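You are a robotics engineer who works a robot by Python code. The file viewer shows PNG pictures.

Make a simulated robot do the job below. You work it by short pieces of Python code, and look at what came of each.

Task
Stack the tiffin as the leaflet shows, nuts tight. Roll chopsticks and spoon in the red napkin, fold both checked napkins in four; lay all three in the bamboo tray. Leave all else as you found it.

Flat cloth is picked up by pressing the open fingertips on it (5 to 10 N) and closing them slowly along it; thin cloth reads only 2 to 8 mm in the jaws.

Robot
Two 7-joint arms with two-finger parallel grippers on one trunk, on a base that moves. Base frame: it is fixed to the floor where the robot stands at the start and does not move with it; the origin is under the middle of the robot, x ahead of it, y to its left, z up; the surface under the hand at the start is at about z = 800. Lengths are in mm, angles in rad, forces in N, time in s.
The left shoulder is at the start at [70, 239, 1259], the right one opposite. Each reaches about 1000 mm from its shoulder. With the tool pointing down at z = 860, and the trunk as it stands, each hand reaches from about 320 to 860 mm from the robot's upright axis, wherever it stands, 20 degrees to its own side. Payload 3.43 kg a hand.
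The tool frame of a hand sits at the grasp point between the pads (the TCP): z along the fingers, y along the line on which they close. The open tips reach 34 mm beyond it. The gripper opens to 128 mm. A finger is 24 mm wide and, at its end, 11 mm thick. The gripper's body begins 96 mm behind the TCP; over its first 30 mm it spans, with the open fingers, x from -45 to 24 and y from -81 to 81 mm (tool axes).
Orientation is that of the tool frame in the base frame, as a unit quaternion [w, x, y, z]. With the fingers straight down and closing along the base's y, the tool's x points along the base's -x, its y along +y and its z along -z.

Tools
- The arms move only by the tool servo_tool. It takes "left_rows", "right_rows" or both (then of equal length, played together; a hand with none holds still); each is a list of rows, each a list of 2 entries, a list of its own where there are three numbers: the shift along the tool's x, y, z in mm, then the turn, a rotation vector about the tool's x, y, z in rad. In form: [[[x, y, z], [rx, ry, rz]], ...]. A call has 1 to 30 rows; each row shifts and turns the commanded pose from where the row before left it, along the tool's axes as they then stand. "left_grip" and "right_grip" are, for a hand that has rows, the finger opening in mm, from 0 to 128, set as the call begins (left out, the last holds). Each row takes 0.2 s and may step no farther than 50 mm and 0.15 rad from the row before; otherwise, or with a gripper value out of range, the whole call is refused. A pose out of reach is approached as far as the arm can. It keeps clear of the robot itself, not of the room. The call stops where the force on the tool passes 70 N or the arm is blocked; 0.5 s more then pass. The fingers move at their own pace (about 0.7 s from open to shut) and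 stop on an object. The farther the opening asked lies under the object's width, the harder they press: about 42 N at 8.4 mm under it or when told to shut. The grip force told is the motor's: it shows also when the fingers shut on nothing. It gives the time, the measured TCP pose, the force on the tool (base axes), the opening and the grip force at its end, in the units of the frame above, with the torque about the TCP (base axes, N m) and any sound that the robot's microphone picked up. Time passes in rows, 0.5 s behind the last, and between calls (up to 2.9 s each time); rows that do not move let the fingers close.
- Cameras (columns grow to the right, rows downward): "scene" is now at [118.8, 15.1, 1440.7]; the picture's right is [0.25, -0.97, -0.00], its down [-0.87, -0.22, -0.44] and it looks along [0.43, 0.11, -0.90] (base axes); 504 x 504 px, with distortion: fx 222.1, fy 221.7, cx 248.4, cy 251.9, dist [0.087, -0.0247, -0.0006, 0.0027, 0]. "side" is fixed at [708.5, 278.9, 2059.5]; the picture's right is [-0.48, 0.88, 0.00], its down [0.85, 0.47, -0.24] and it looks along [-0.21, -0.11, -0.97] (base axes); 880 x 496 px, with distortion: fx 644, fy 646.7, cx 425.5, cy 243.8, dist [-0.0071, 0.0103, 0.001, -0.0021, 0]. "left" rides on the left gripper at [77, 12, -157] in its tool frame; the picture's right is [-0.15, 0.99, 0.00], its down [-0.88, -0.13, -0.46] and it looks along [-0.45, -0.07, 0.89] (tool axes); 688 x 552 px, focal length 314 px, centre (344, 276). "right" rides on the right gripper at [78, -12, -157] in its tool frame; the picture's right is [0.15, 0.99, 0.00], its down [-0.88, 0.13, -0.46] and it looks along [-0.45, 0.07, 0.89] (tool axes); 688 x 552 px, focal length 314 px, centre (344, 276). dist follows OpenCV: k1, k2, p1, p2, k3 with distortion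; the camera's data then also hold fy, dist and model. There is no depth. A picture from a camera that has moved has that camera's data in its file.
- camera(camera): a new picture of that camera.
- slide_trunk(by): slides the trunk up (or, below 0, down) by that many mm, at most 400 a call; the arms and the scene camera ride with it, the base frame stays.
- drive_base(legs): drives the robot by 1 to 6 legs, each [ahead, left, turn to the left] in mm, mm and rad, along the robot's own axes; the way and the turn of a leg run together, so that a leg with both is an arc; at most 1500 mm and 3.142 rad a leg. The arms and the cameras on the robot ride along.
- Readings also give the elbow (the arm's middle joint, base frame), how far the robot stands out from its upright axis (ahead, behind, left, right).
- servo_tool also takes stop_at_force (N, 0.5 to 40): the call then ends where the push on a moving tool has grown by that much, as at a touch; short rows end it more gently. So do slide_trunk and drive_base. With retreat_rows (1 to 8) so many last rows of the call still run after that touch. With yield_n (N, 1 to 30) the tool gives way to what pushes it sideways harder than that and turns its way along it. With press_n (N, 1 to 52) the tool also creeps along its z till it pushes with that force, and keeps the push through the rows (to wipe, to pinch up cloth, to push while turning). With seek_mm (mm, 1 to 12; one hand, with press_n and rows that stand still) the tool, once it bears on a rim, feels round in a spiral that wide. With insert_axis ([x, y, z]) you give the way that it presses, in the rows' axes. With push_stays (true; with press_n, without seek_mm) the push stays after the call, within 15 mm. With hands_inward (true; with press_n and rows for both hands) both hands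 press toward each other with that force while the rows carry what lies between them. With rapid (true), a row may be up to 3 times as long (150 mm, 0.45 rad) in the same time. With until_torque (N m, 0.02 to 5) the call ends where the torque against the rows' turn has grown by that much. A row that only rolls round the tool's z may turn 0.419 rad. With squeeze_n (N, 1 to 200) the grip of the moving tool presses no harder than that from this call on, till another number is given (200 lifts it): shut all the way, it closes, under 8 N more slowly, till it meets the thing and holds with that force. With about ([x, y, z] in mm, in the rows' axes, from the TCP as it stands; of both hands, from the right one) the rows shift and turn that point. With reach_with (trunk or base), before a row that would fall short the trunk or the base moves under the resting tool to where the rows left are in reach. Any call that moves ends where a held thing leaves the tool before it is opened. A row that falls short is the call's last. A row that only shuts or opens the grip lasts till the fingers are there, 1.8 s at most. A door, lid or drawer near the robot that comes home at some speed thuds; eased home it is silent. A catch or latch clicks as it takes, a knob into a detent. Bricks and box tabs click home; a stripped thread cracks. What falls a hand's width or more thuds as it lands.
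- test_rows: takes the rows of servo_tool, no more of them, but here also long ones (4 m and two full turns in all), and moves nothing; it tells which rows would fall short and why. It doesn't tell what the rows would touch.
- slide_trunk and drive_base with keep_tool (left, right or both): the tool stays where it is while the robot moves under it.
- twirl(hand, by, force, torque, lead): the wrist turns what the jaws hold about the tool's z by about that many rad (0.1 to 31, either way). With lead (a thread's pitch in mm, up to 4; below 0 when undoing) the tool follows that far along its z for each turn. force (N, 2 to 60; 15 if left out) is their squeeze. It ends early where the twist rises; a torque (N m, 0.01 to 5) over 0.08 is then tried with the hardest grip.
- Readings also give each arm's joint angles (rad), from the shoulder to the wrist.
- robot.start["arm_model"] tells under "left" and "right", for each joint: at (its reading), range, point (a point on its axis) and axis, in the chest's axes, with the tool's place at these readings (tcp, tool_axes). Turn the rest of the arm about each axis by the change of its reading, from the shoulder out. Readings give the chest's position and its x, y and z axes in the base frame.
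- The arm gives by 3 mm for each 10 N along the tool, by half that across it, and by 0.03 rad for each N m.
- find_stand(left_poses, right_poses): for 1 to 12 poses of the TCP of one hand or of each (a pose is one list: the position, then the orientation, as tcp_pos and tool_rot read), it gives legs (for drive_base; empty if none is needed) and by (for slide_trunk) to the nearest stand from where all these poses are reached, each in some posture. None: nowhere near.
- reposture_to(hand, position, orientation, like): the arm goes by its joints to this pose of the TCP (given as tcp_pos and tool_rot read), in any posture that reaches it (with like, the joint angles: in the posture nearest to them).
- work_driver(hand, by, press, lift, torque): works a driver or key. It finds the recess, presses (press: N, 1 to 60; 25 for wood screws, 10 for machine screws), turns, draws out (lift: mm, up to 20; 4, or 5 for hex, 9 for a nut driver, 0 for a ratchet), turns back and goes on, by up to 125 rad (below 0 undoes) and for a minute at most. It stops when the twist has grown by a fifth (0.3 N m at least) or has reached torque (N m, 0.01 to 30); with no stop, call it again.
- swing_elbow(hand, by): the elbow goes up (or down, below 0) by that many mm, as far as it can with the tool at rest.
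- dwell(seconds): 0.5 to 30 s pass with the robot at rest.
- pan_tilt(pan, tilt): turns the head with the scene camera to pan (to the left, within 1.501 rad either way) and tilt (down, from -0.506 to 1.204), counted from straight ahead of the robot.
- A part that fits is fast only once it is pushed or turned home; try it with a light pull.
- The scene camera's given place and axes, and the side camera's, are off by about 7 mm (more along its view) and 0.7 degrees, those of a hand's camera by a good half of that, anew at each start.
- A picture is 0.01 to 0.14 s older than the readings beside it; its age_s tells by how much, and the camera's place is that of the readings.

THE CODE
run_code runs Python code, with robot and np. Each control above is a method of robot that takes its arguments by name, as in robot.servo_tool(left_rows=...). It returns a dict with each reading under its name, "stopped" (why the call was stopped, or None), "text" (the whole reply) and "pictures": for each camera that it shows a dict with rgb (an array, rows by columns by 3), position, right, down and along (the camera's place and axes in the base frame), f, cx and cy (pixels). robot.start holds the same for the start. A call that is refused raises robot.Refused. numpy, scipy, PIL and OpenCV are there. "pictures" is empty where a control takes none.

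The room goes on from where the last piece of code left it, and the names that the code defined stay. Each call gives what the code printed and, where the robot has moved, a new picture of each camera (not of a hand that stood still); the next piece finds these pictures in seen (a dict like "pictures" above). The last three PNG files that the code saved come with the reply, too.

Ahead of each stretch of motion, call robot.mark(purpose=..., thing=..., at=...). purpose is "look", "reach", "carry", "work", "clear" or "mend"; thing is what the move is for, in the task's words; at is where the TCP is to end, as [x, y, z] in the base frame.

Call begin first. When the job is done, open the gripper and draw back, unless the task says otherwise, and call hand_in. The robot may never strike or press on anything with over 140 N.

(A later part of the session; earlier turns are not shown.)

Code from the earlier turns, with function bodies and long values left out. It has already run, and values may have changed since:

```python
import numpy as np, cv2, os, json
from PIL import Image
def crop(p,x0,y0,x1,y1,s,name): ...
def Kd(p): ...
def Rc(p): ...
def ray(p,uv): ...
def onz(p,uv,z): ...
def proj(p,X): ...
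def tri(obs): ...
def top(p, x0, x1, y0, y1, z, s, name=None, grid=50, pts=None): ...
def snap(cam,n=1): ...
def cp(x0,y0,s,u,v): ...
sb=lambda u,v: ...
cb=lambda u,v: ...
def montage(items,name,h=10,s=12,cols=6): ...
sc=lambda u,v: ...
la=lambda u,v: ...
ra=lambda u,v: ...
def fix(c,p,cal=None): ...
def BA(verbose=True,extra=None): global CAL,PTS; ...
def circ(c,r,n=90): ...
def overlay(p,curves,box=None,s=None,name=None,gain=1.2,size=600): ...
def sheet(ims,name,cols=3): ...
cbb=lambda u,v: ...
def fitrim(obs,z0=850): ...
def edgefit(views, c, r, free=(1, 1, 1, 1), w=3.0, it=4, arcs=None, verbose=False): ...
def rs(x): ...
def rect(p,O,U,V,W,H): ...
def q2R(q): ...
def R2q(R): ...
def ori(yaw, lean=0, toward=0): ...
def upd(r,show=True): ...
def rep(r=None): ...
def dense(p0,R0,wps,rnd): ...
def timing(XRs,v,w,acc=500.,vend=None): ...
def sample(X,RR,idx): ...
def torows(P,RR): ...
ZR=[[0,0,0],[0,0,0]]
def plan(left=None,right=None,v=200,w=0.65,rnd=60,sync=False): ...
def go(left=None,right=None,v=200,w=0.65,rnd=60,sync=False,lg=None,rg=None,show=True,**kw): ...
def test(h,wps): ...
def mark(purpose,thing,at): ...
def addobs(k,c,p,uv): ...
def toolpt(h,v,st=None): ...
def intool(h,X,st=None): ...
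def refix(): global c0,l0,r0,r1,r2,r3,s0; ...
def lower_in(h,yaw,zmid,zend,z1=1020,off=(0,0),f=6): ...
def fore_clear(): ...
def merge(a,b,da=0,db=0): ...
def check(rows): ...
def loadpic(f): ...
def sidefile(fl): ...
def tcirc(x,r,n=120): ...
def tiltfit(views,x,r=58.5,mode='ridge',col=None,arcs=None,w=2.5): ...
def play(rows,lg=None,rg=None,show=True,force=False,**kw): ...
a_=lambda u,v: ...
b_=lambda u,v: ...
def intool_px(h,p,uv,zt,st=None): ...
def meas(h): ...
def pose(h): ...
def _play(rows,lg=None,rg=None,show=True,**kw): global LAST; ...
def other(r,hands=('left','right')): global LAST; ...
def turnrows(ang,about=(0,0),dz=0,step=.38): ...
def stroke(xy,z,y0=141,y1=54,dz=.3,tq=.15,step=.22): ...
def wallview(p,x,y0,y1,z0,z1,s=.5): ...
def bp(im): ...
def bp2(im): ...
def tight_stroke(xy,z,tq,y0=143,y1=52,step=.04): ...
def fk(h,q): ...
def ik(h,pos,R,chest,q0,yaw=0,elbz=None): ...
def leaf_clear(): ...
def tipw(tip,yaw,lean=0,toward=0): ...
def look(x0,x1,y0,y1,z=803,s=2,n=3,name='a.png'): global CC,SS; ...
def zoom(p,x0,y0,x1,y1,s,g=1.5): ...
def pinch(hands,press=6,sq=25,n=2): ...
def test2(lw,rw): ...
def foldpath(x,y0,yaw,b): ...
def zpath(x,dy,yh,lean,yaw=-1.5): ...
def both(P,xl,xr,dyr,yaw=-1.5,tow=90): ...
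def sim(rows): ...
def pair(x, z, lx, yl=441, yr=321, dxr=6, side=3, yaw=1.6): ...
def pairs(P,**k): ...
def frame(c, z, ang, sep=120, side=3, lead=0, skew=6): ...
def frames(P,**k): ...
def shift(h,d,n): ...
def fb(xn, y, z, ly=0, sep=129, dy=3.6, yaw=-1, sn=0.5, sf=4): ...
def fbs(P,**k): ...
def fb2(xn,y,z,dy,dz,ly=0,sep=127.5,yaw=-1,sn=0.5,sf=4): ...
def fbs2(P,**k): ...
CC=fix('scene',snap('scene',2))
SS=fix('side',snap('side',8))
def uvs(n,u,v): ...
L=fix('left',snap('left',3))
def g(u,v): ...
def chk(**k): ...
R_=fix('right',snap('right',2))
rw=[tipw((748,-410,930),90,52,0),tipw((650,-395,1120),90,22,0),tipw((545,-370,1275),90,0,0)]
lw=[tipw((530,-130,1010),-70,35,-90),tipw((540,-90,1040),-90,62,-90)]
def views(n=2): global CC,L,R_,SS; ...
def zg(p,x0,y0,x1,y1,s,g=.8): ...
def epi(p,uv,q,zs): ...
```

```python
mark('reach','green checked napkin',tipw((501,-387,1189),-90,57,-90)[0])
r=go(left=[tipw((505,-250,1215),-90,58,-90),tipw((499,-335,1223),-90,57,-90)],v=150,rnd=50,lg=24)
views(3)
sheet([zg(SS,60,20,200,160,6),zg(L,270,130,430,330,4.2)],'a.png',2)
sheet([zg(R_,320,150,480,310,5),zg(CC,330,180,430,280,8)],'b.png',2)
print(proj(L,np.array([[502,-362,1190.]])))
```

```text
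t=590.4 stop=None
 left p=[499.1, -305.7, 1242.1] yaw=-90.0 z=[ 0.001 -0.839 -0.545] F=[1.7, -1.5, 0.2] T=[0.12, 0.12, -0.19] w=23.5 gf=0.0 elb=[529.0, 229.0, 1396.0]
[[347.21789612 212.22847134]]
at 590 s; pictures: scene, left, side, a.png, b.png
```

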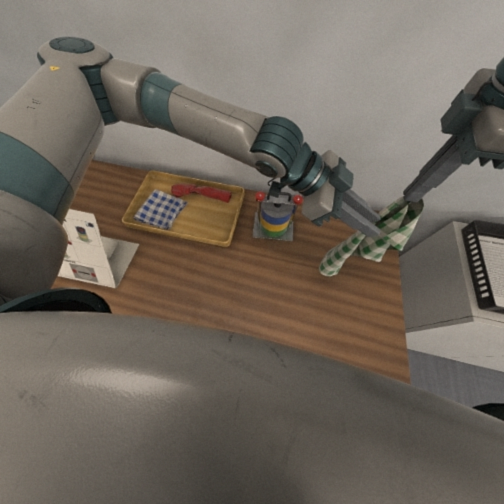

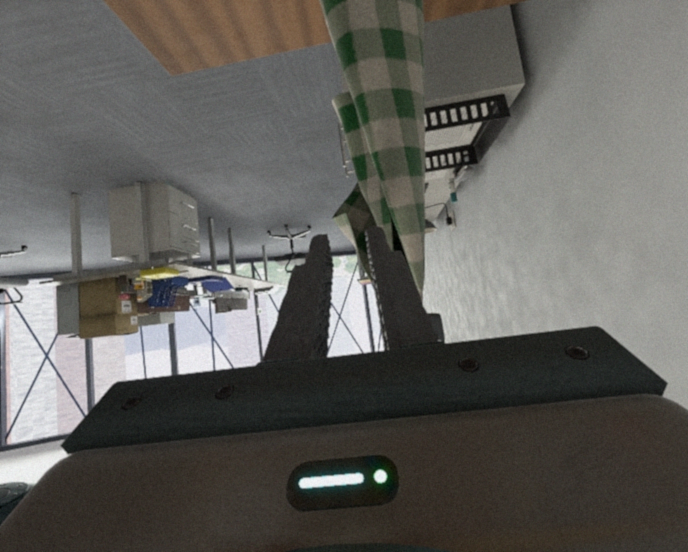

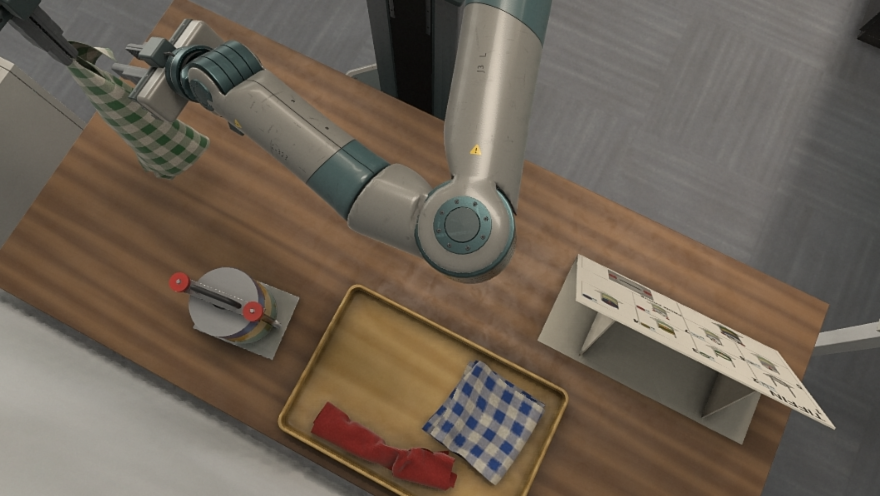

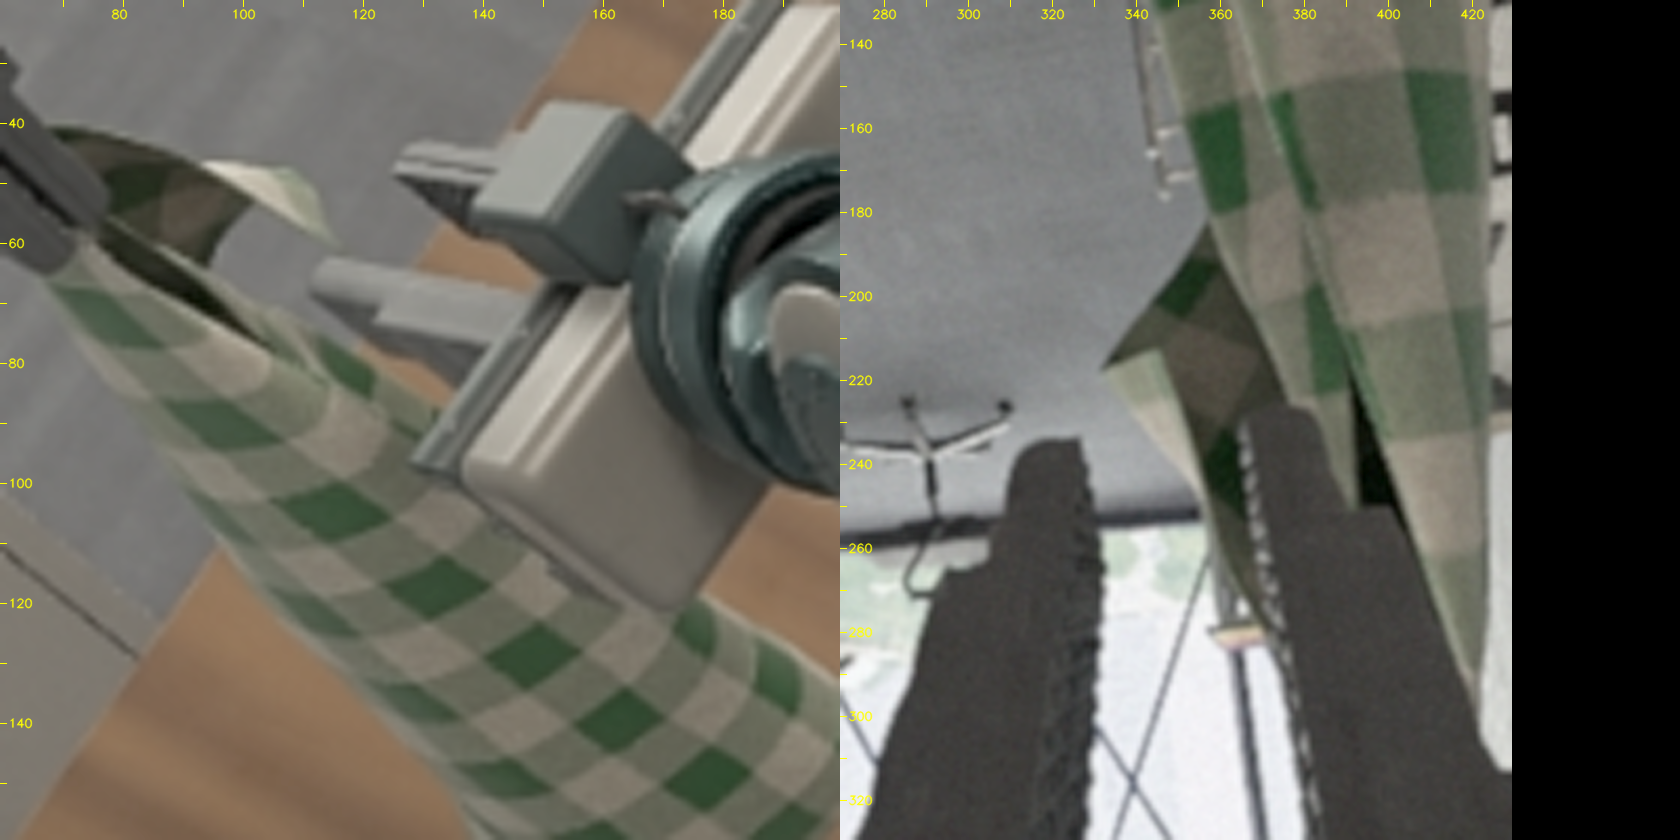

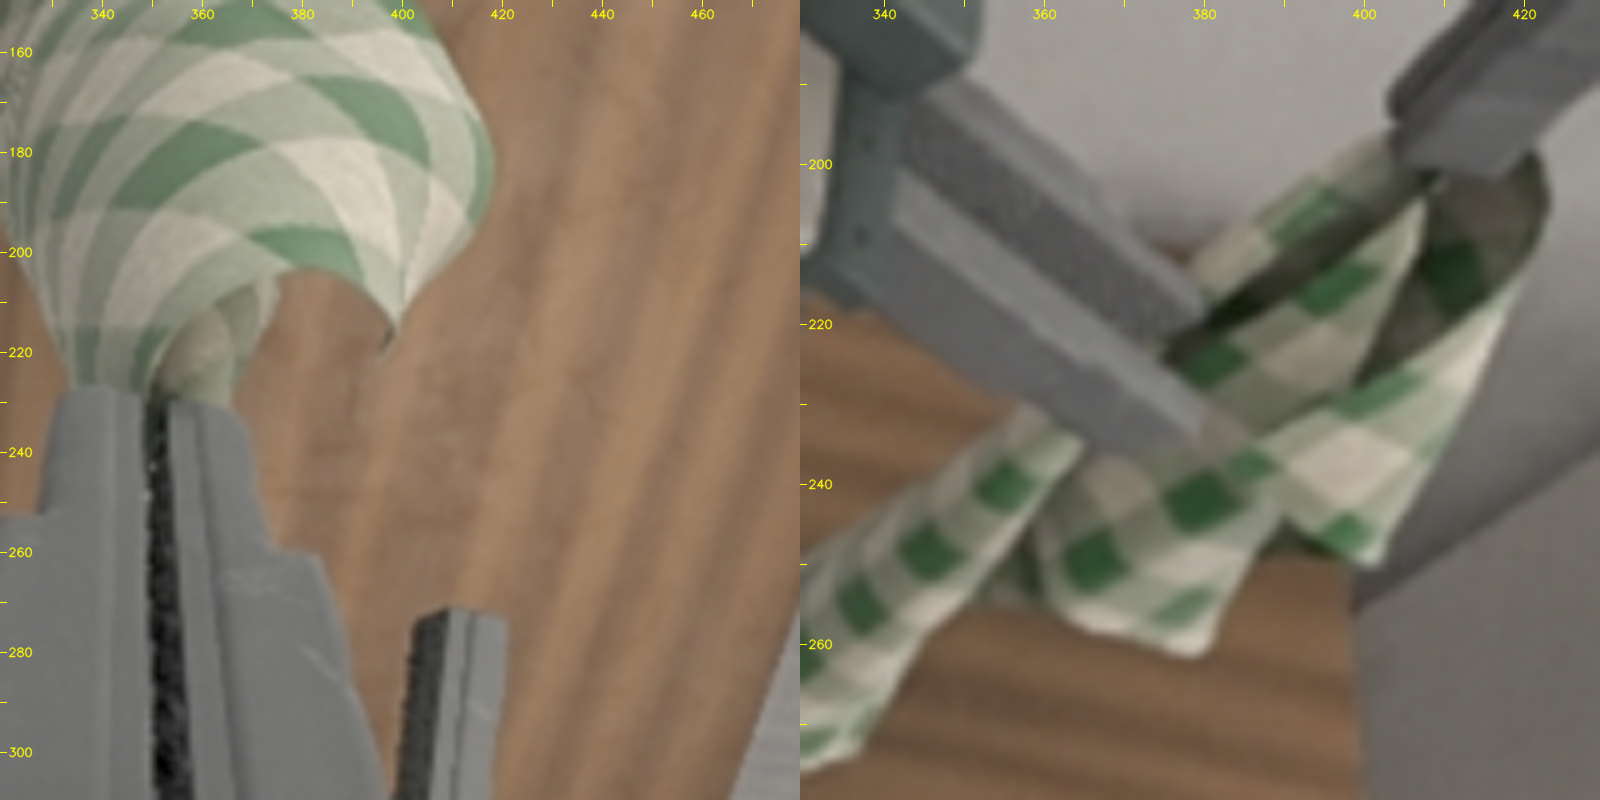

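```python
C1=tri([(SS,(115.2,60.2)),(L,(345.5,212.6)),(R_,(396,221))]);print(C1)
print('side edge bend',tri([(L,(331.5,217.5)),(CC,(402,250))]))
print('top edge',tri([(L,(356,249)),(SS,(101,51.5))]),tri([(L,(356,249)),(R_,(396,211))]))
print(intool('left',C1[0]) if True else '')
```

```text
(array([ 499.59970132, -369.85455317, 1189.58689843]), [2.3, 2.0, 1.2])
side edge bend (array([ 485.59926809, -412.66290401, 1177.3048091 ]), [0.4, 0.4])
top edge (array([ 504.015043  , -378.94121958, 1215.94903476]), [0.7, 0.7]) (array([ 505.6974225 , -383.96565648, 1214.59702471]), [1.2, 1.2])
[ 9.11187618  0.4354417  82.40428589]
at 590 s; pictures: none, as the robot has not moved
```

```python
r=go(left=[tipw((498,-366,1206),-90,66,-90),tipw((498,-396,1193),-90,67,-90)],v=60,rnd=15)
L1=fix('left',snap('left',1))
r=play({'left':[ZR]*2},lg=0,squeeze_n=25,force=True)
views(2)
sheet([zg(L1,270,130,430,330,4),zg(L,270,130,430,330,4),zg(R_,340,150,480,310,4.5)],'a.png',3)
```

```text
t=592.3 stop=None
 left p=[498.2, -364.8, 1205.9] yaw=-90.0 z=[ 0.001 -0.92  -0.393] F=[1.2, -1.7, 0.3] T=[0.12, 0.04, -0.14] w=23.5 gf=0.1 elb=[518.0, 191.0, 1303.0]
t=594.0 stop=None
 left p=[497.7, -364.4, 1205.8] yaw=-89.8 z=[ 0.003 -0.92  -0.393] F=[1.4, -2.0, 0.1] T=[0.09, 0.06, -0.18] w=1.8 gf=41.7 elb=[517.0, 191.0, 1302.0]
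at 594 s; pictures: scene, left, side, a.png
```

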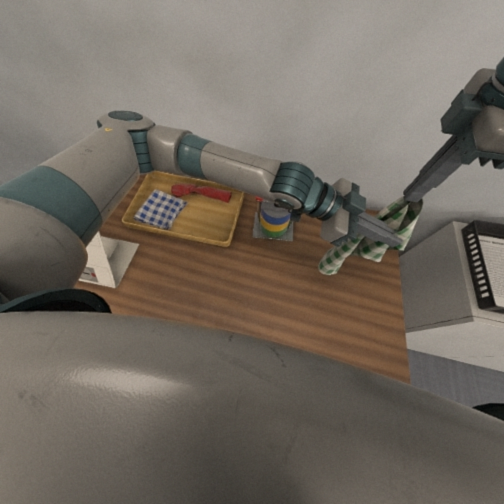

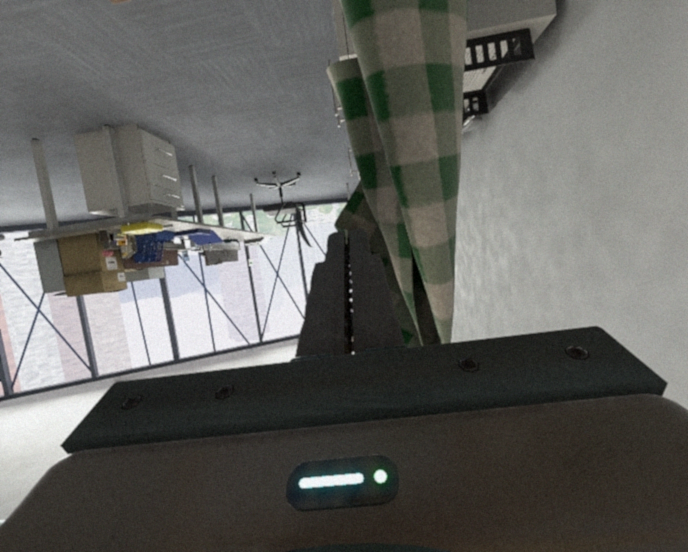

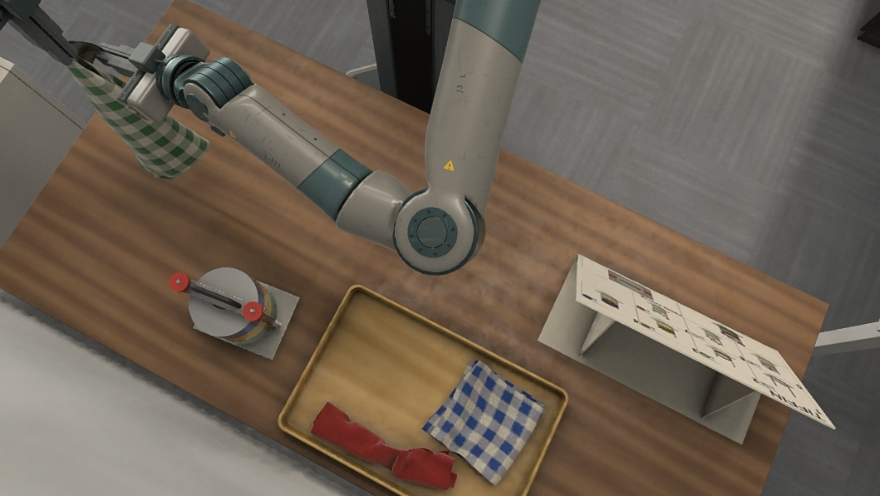

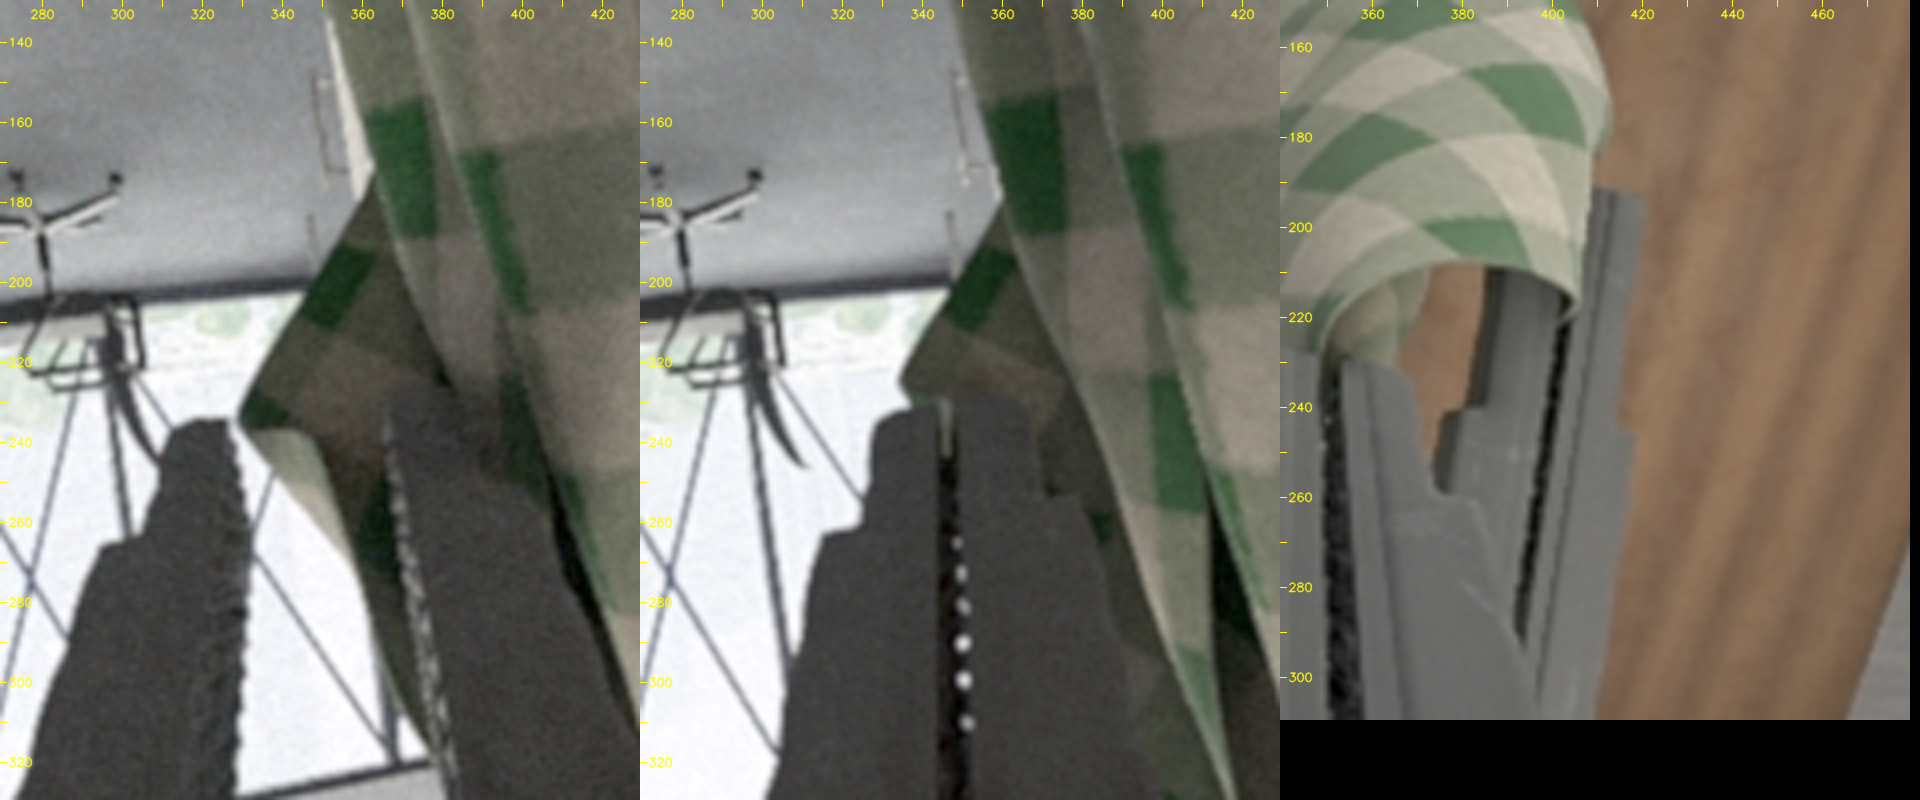

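```python
mark('carry','green checked napkin',(500,-230,1330))
r=go(left=[tipw((500,-345,1255),-90,45,-90)],right=[tipw((520,-422,1262),90,8,90)],v=70,w=0.4,sync=True)
mark('carry','green checked napkin',(500,-230,1330))
a=plan(left=[tipw((500,-300,1285),-90,25,-90),tipw((500,-230,1297),-90,0,0)],v=90,w=0.5,rnd=30)
b=plan(right=[tipw((520,-450,1290),90,12,90),tipw((510,-490,1170),90,40,90),tipw((505,-460,1040),90,68,90)],v=150,w=0.55,rnd=40)
r=play(merge(a,b,2,2),rg=40)
views(3)
sheet([zg(SS,40,0,340,260,3.4),zg(CC,280,130,420,330,4.4)],'a.png',2)
Image.fromarray(R_['rgb'][::-1,::-1]).resize((1032,828),Image.LANCZOS).save('r.png')
```

```text
t=596.1 stop=None
 left p=[499.2, -324.2, 1278.4] yaw=-90.1 z=[-0.004 -0.709 -0.705] F=[2.4, -14.8, -2.2] T=[0.22, 0.12, -0.12] w=1.8 gf=25.0 elb=[547.0, 178.0, 1478.0]
 right p=[519.2, -424.9, 1296.1] yaw=89.8 z=[ 0.003  0.158 -0.987] F=[-1.0, 12.9, 2.8] T=[0.47, 0.04, -0.17] w=1.8 gf=25.4 elb=[367.0, -756.0, 1456.0]
t=602.1 stop=None
 left p=[499.5, -228.2, 1331.2] yaw=-89.9 z=[ 0.    -0.003 -1.   ] F=[-0.3, -0.3, -0.7] T=[0.03, -0.07, 0.0] w=1.8 gf=25.5 elb=[518.0, 107.0, 1630.0]
 right p=[505.1, -494.1, 1052.5] yaw=90.0 z=[-0.001  0.924 -0.381] F=[1.3, -1.2, 1.8] T=[-0.26, 0.12, 0.25] w=39.8 gf=0.0 elb=[242.0, -798.0, 1343.0]
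at 604 s; pictures: scene, right, left, side, r.png
```

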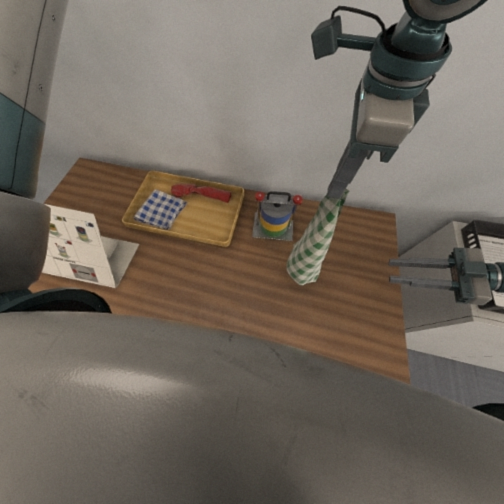

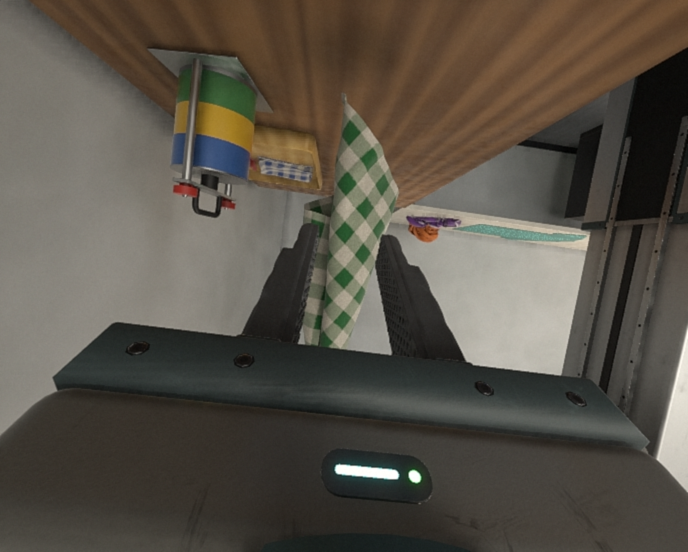

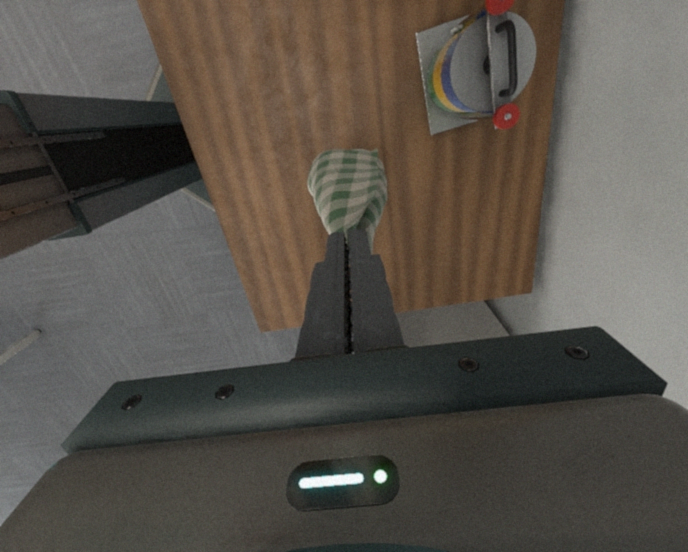

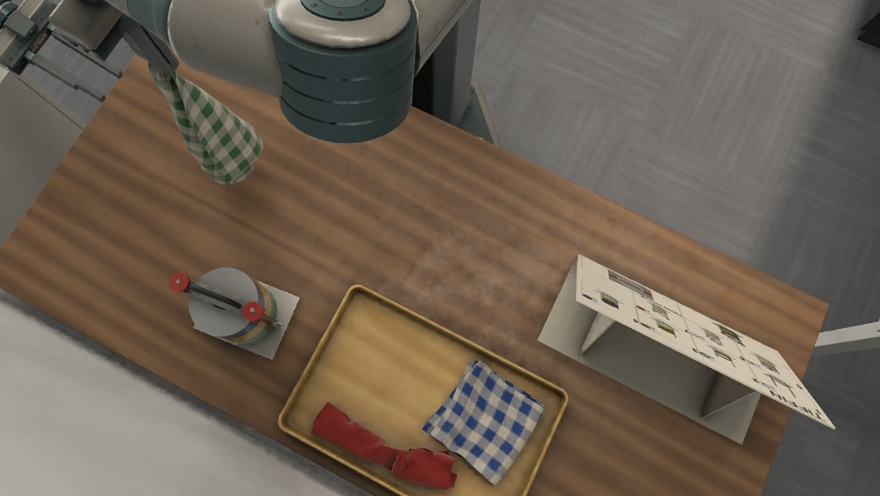

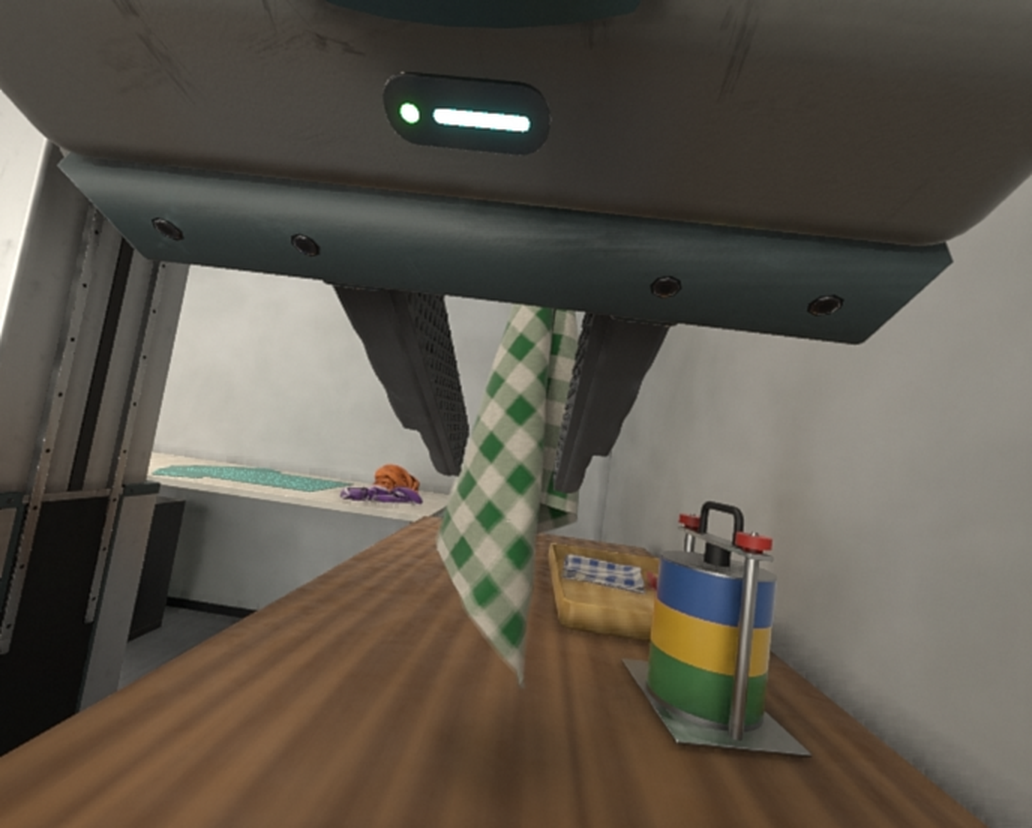

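```python
views(1)
import inspect
from PIL import Image
Image.fromarray(R_['rgb']).resize((1376,1104),Image.LANCZOS).save('r.png')
Image.fromarray(SS['rgb']).resize((1760,992),Image.LANCZOS).save('s.png')
Image.fromarray(CC['rgb']).resize((1260,1260),Image.LANCZOS).save('c.png')
print({k:(v if k!='rgb' else v.shape) for k,v in R_.items()})
```

```text
{'position': array([ 520.58497317, -670.82099037, 1042.31898869]), 'right': array([-0.98878952, -0.05946838, -0.13696279]), 'down': array([-0.13132099, -0.09020841,  0.98722705]), 'along': array([-0.07106399,  0.99414584,  0.08138769]), 'f': 314.2, 'cx': 344.0, 'cy': 276.0, 'age_s': 0.091, 'rgb': (552, 688, 3)}
at 605 s; pictures: r.png, s.png, c.png
```

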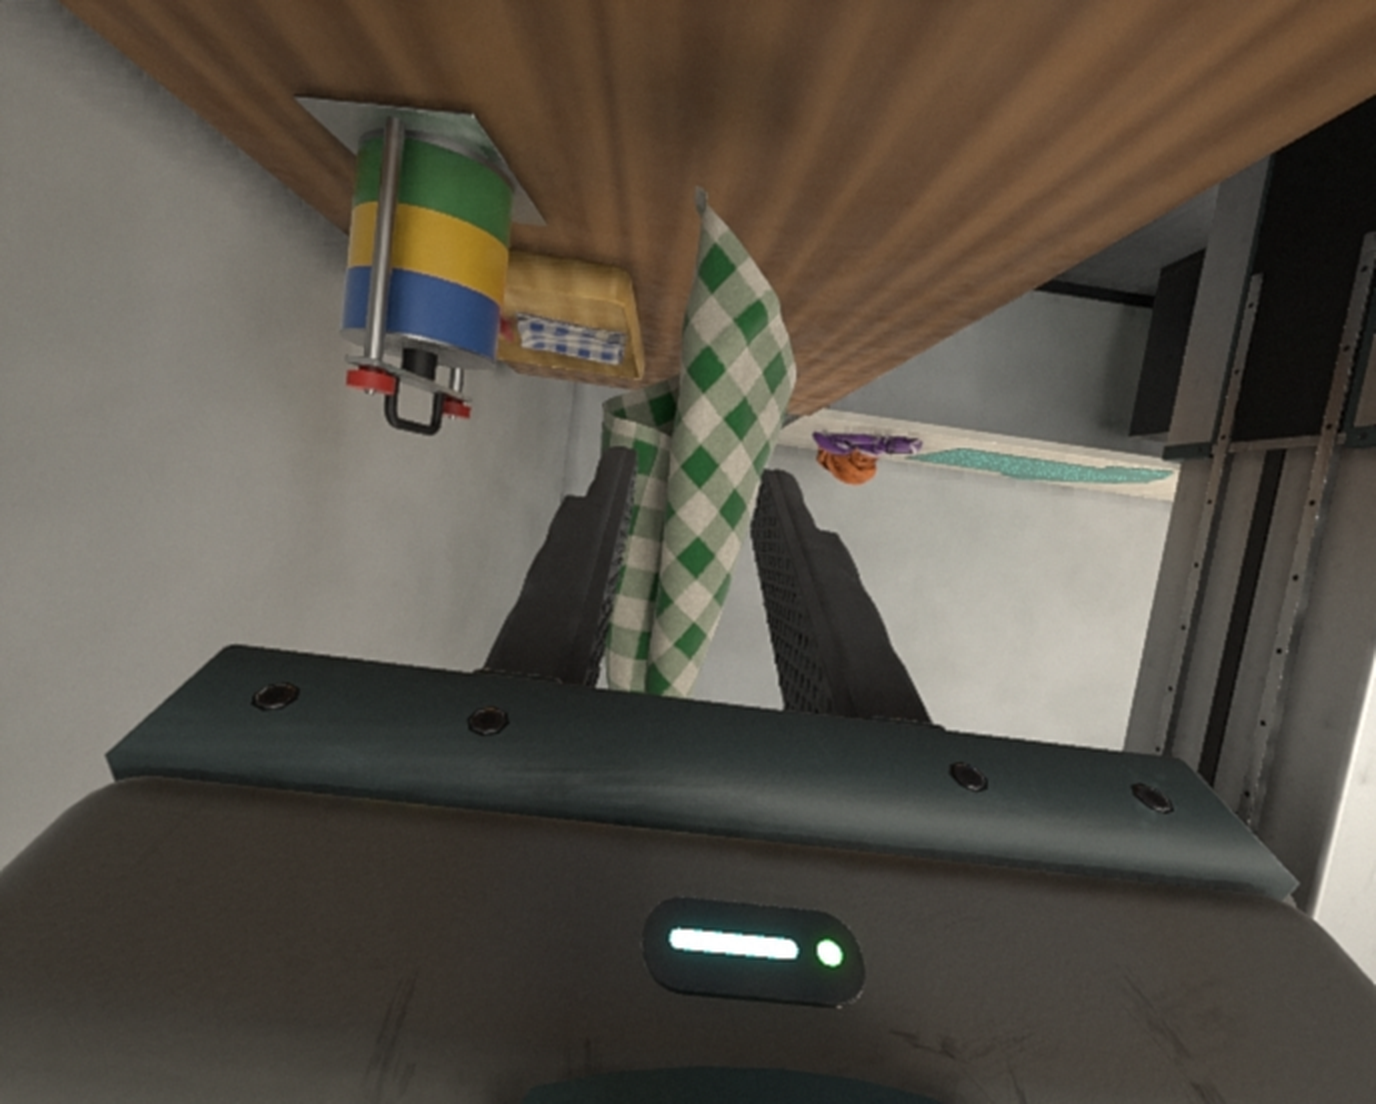

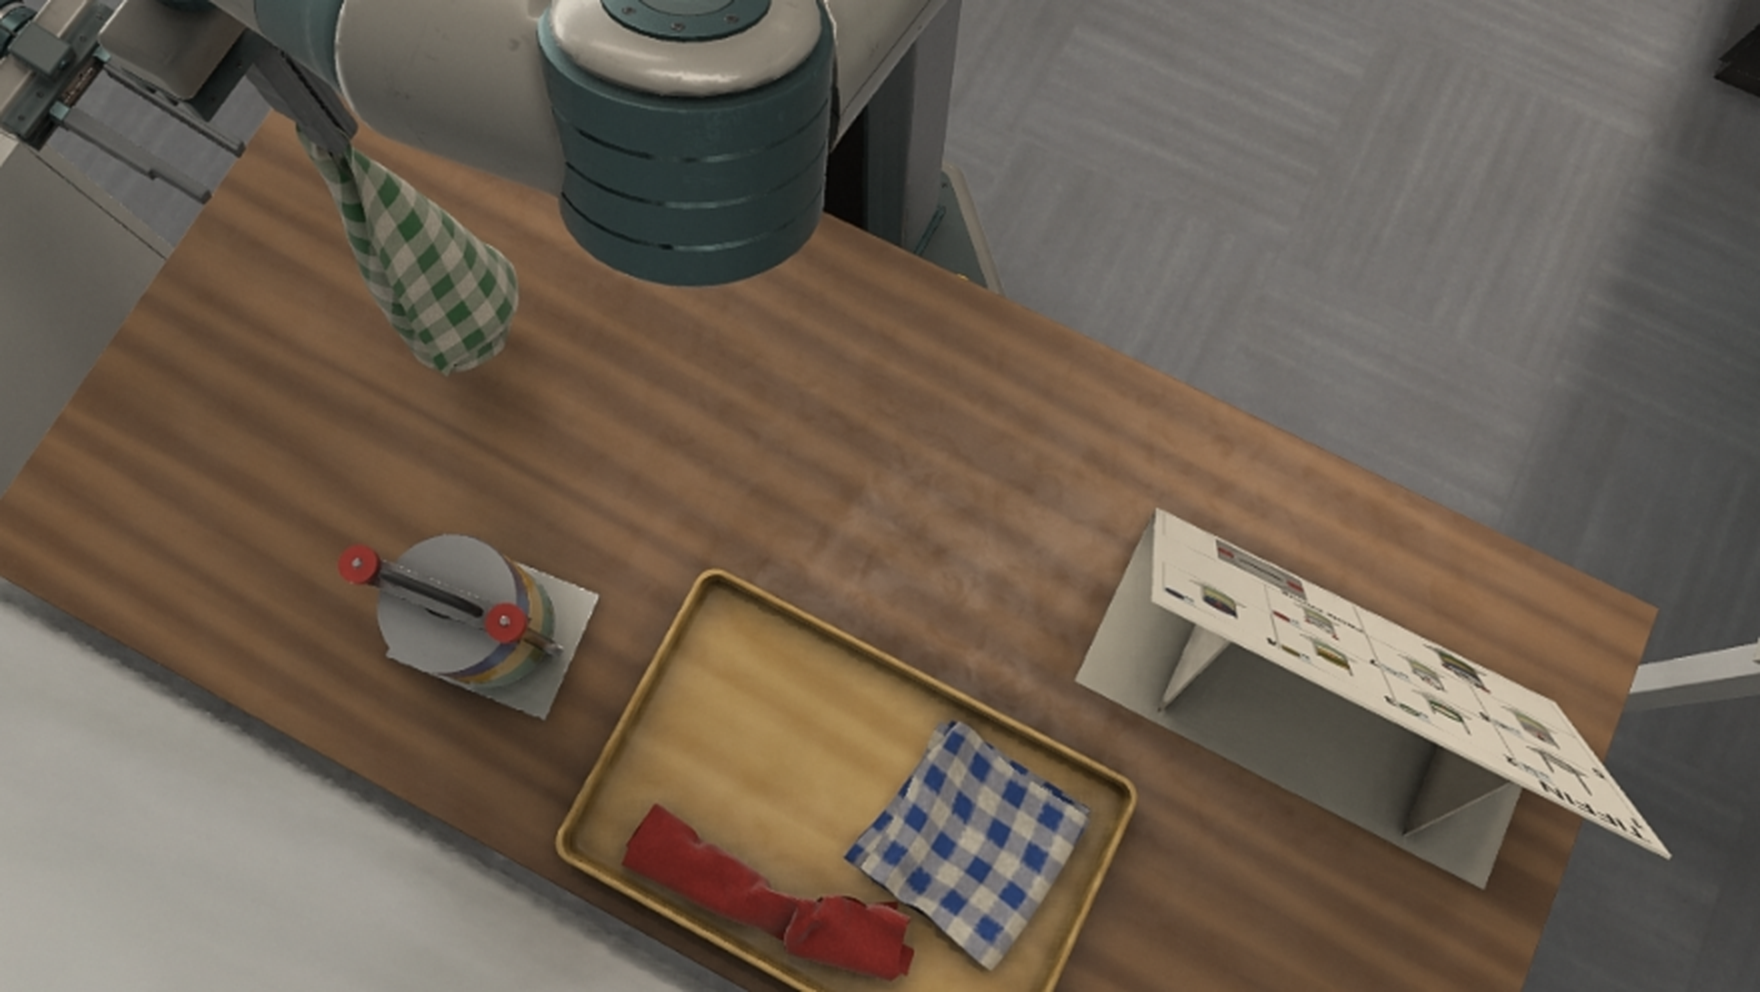

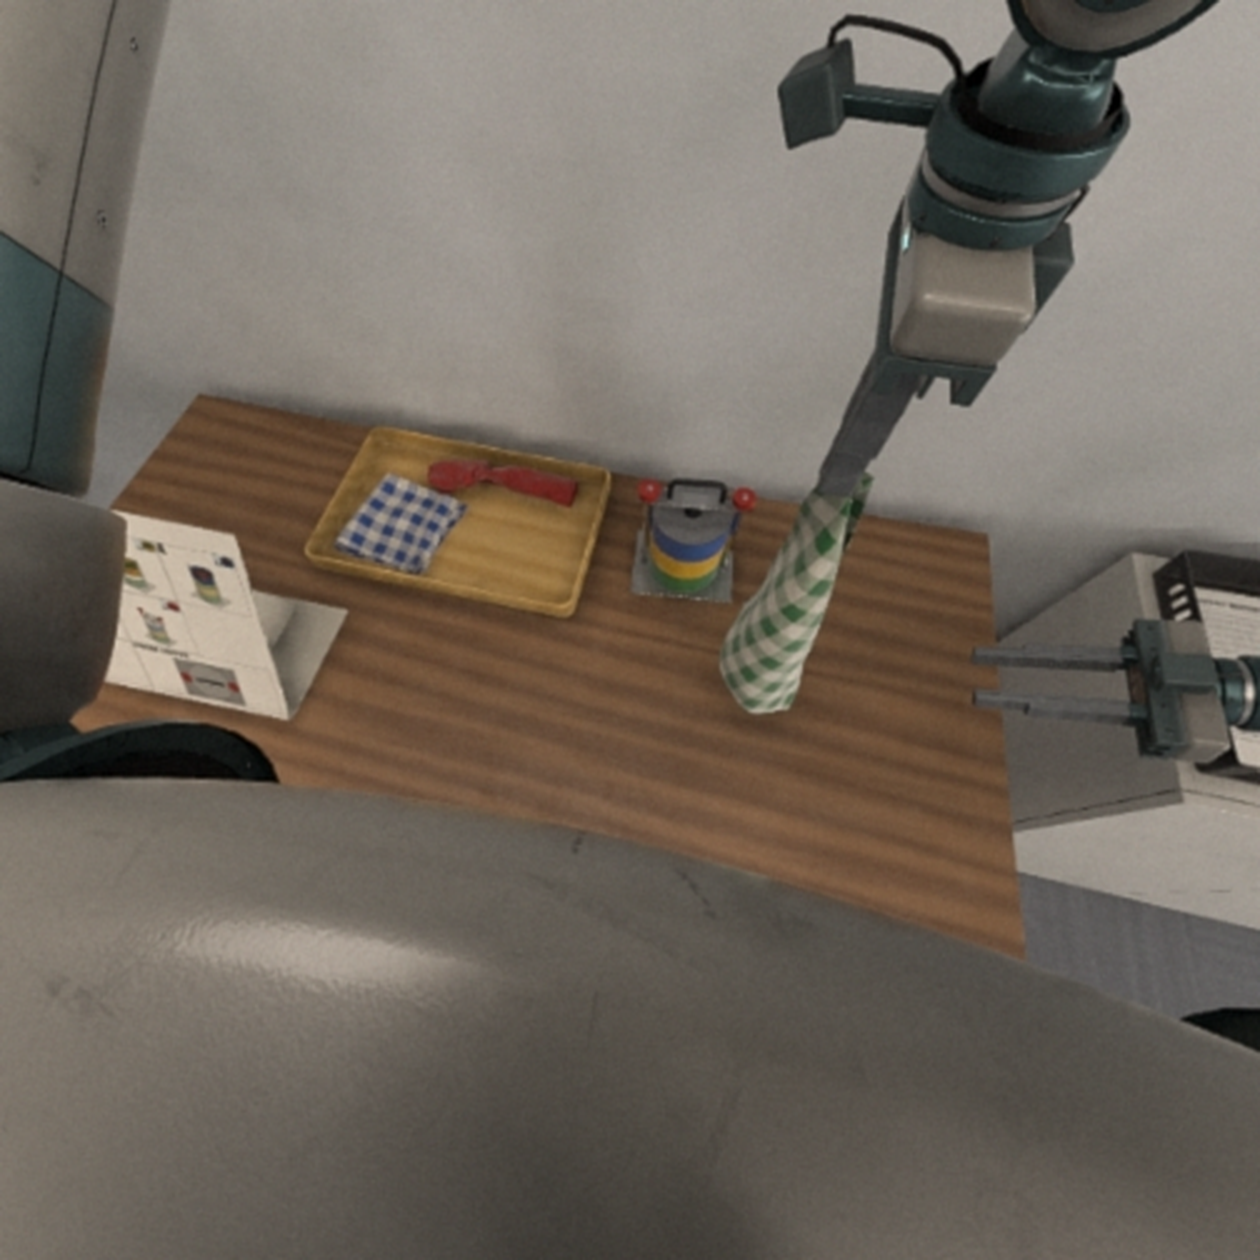

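```python
views(4)
a=zg(R_,285,80,415,360,5)
b=zg(SS,135,50,275,200,7)
sheet([a,b],'a.png',2)
c=zg(CC,275,175,365,300,9)
d=zg(L,220,100,470,400,4)
sheet([c,d],'b.png',2)
```

```text
at 605 s; pictures: a.png, b.png
```

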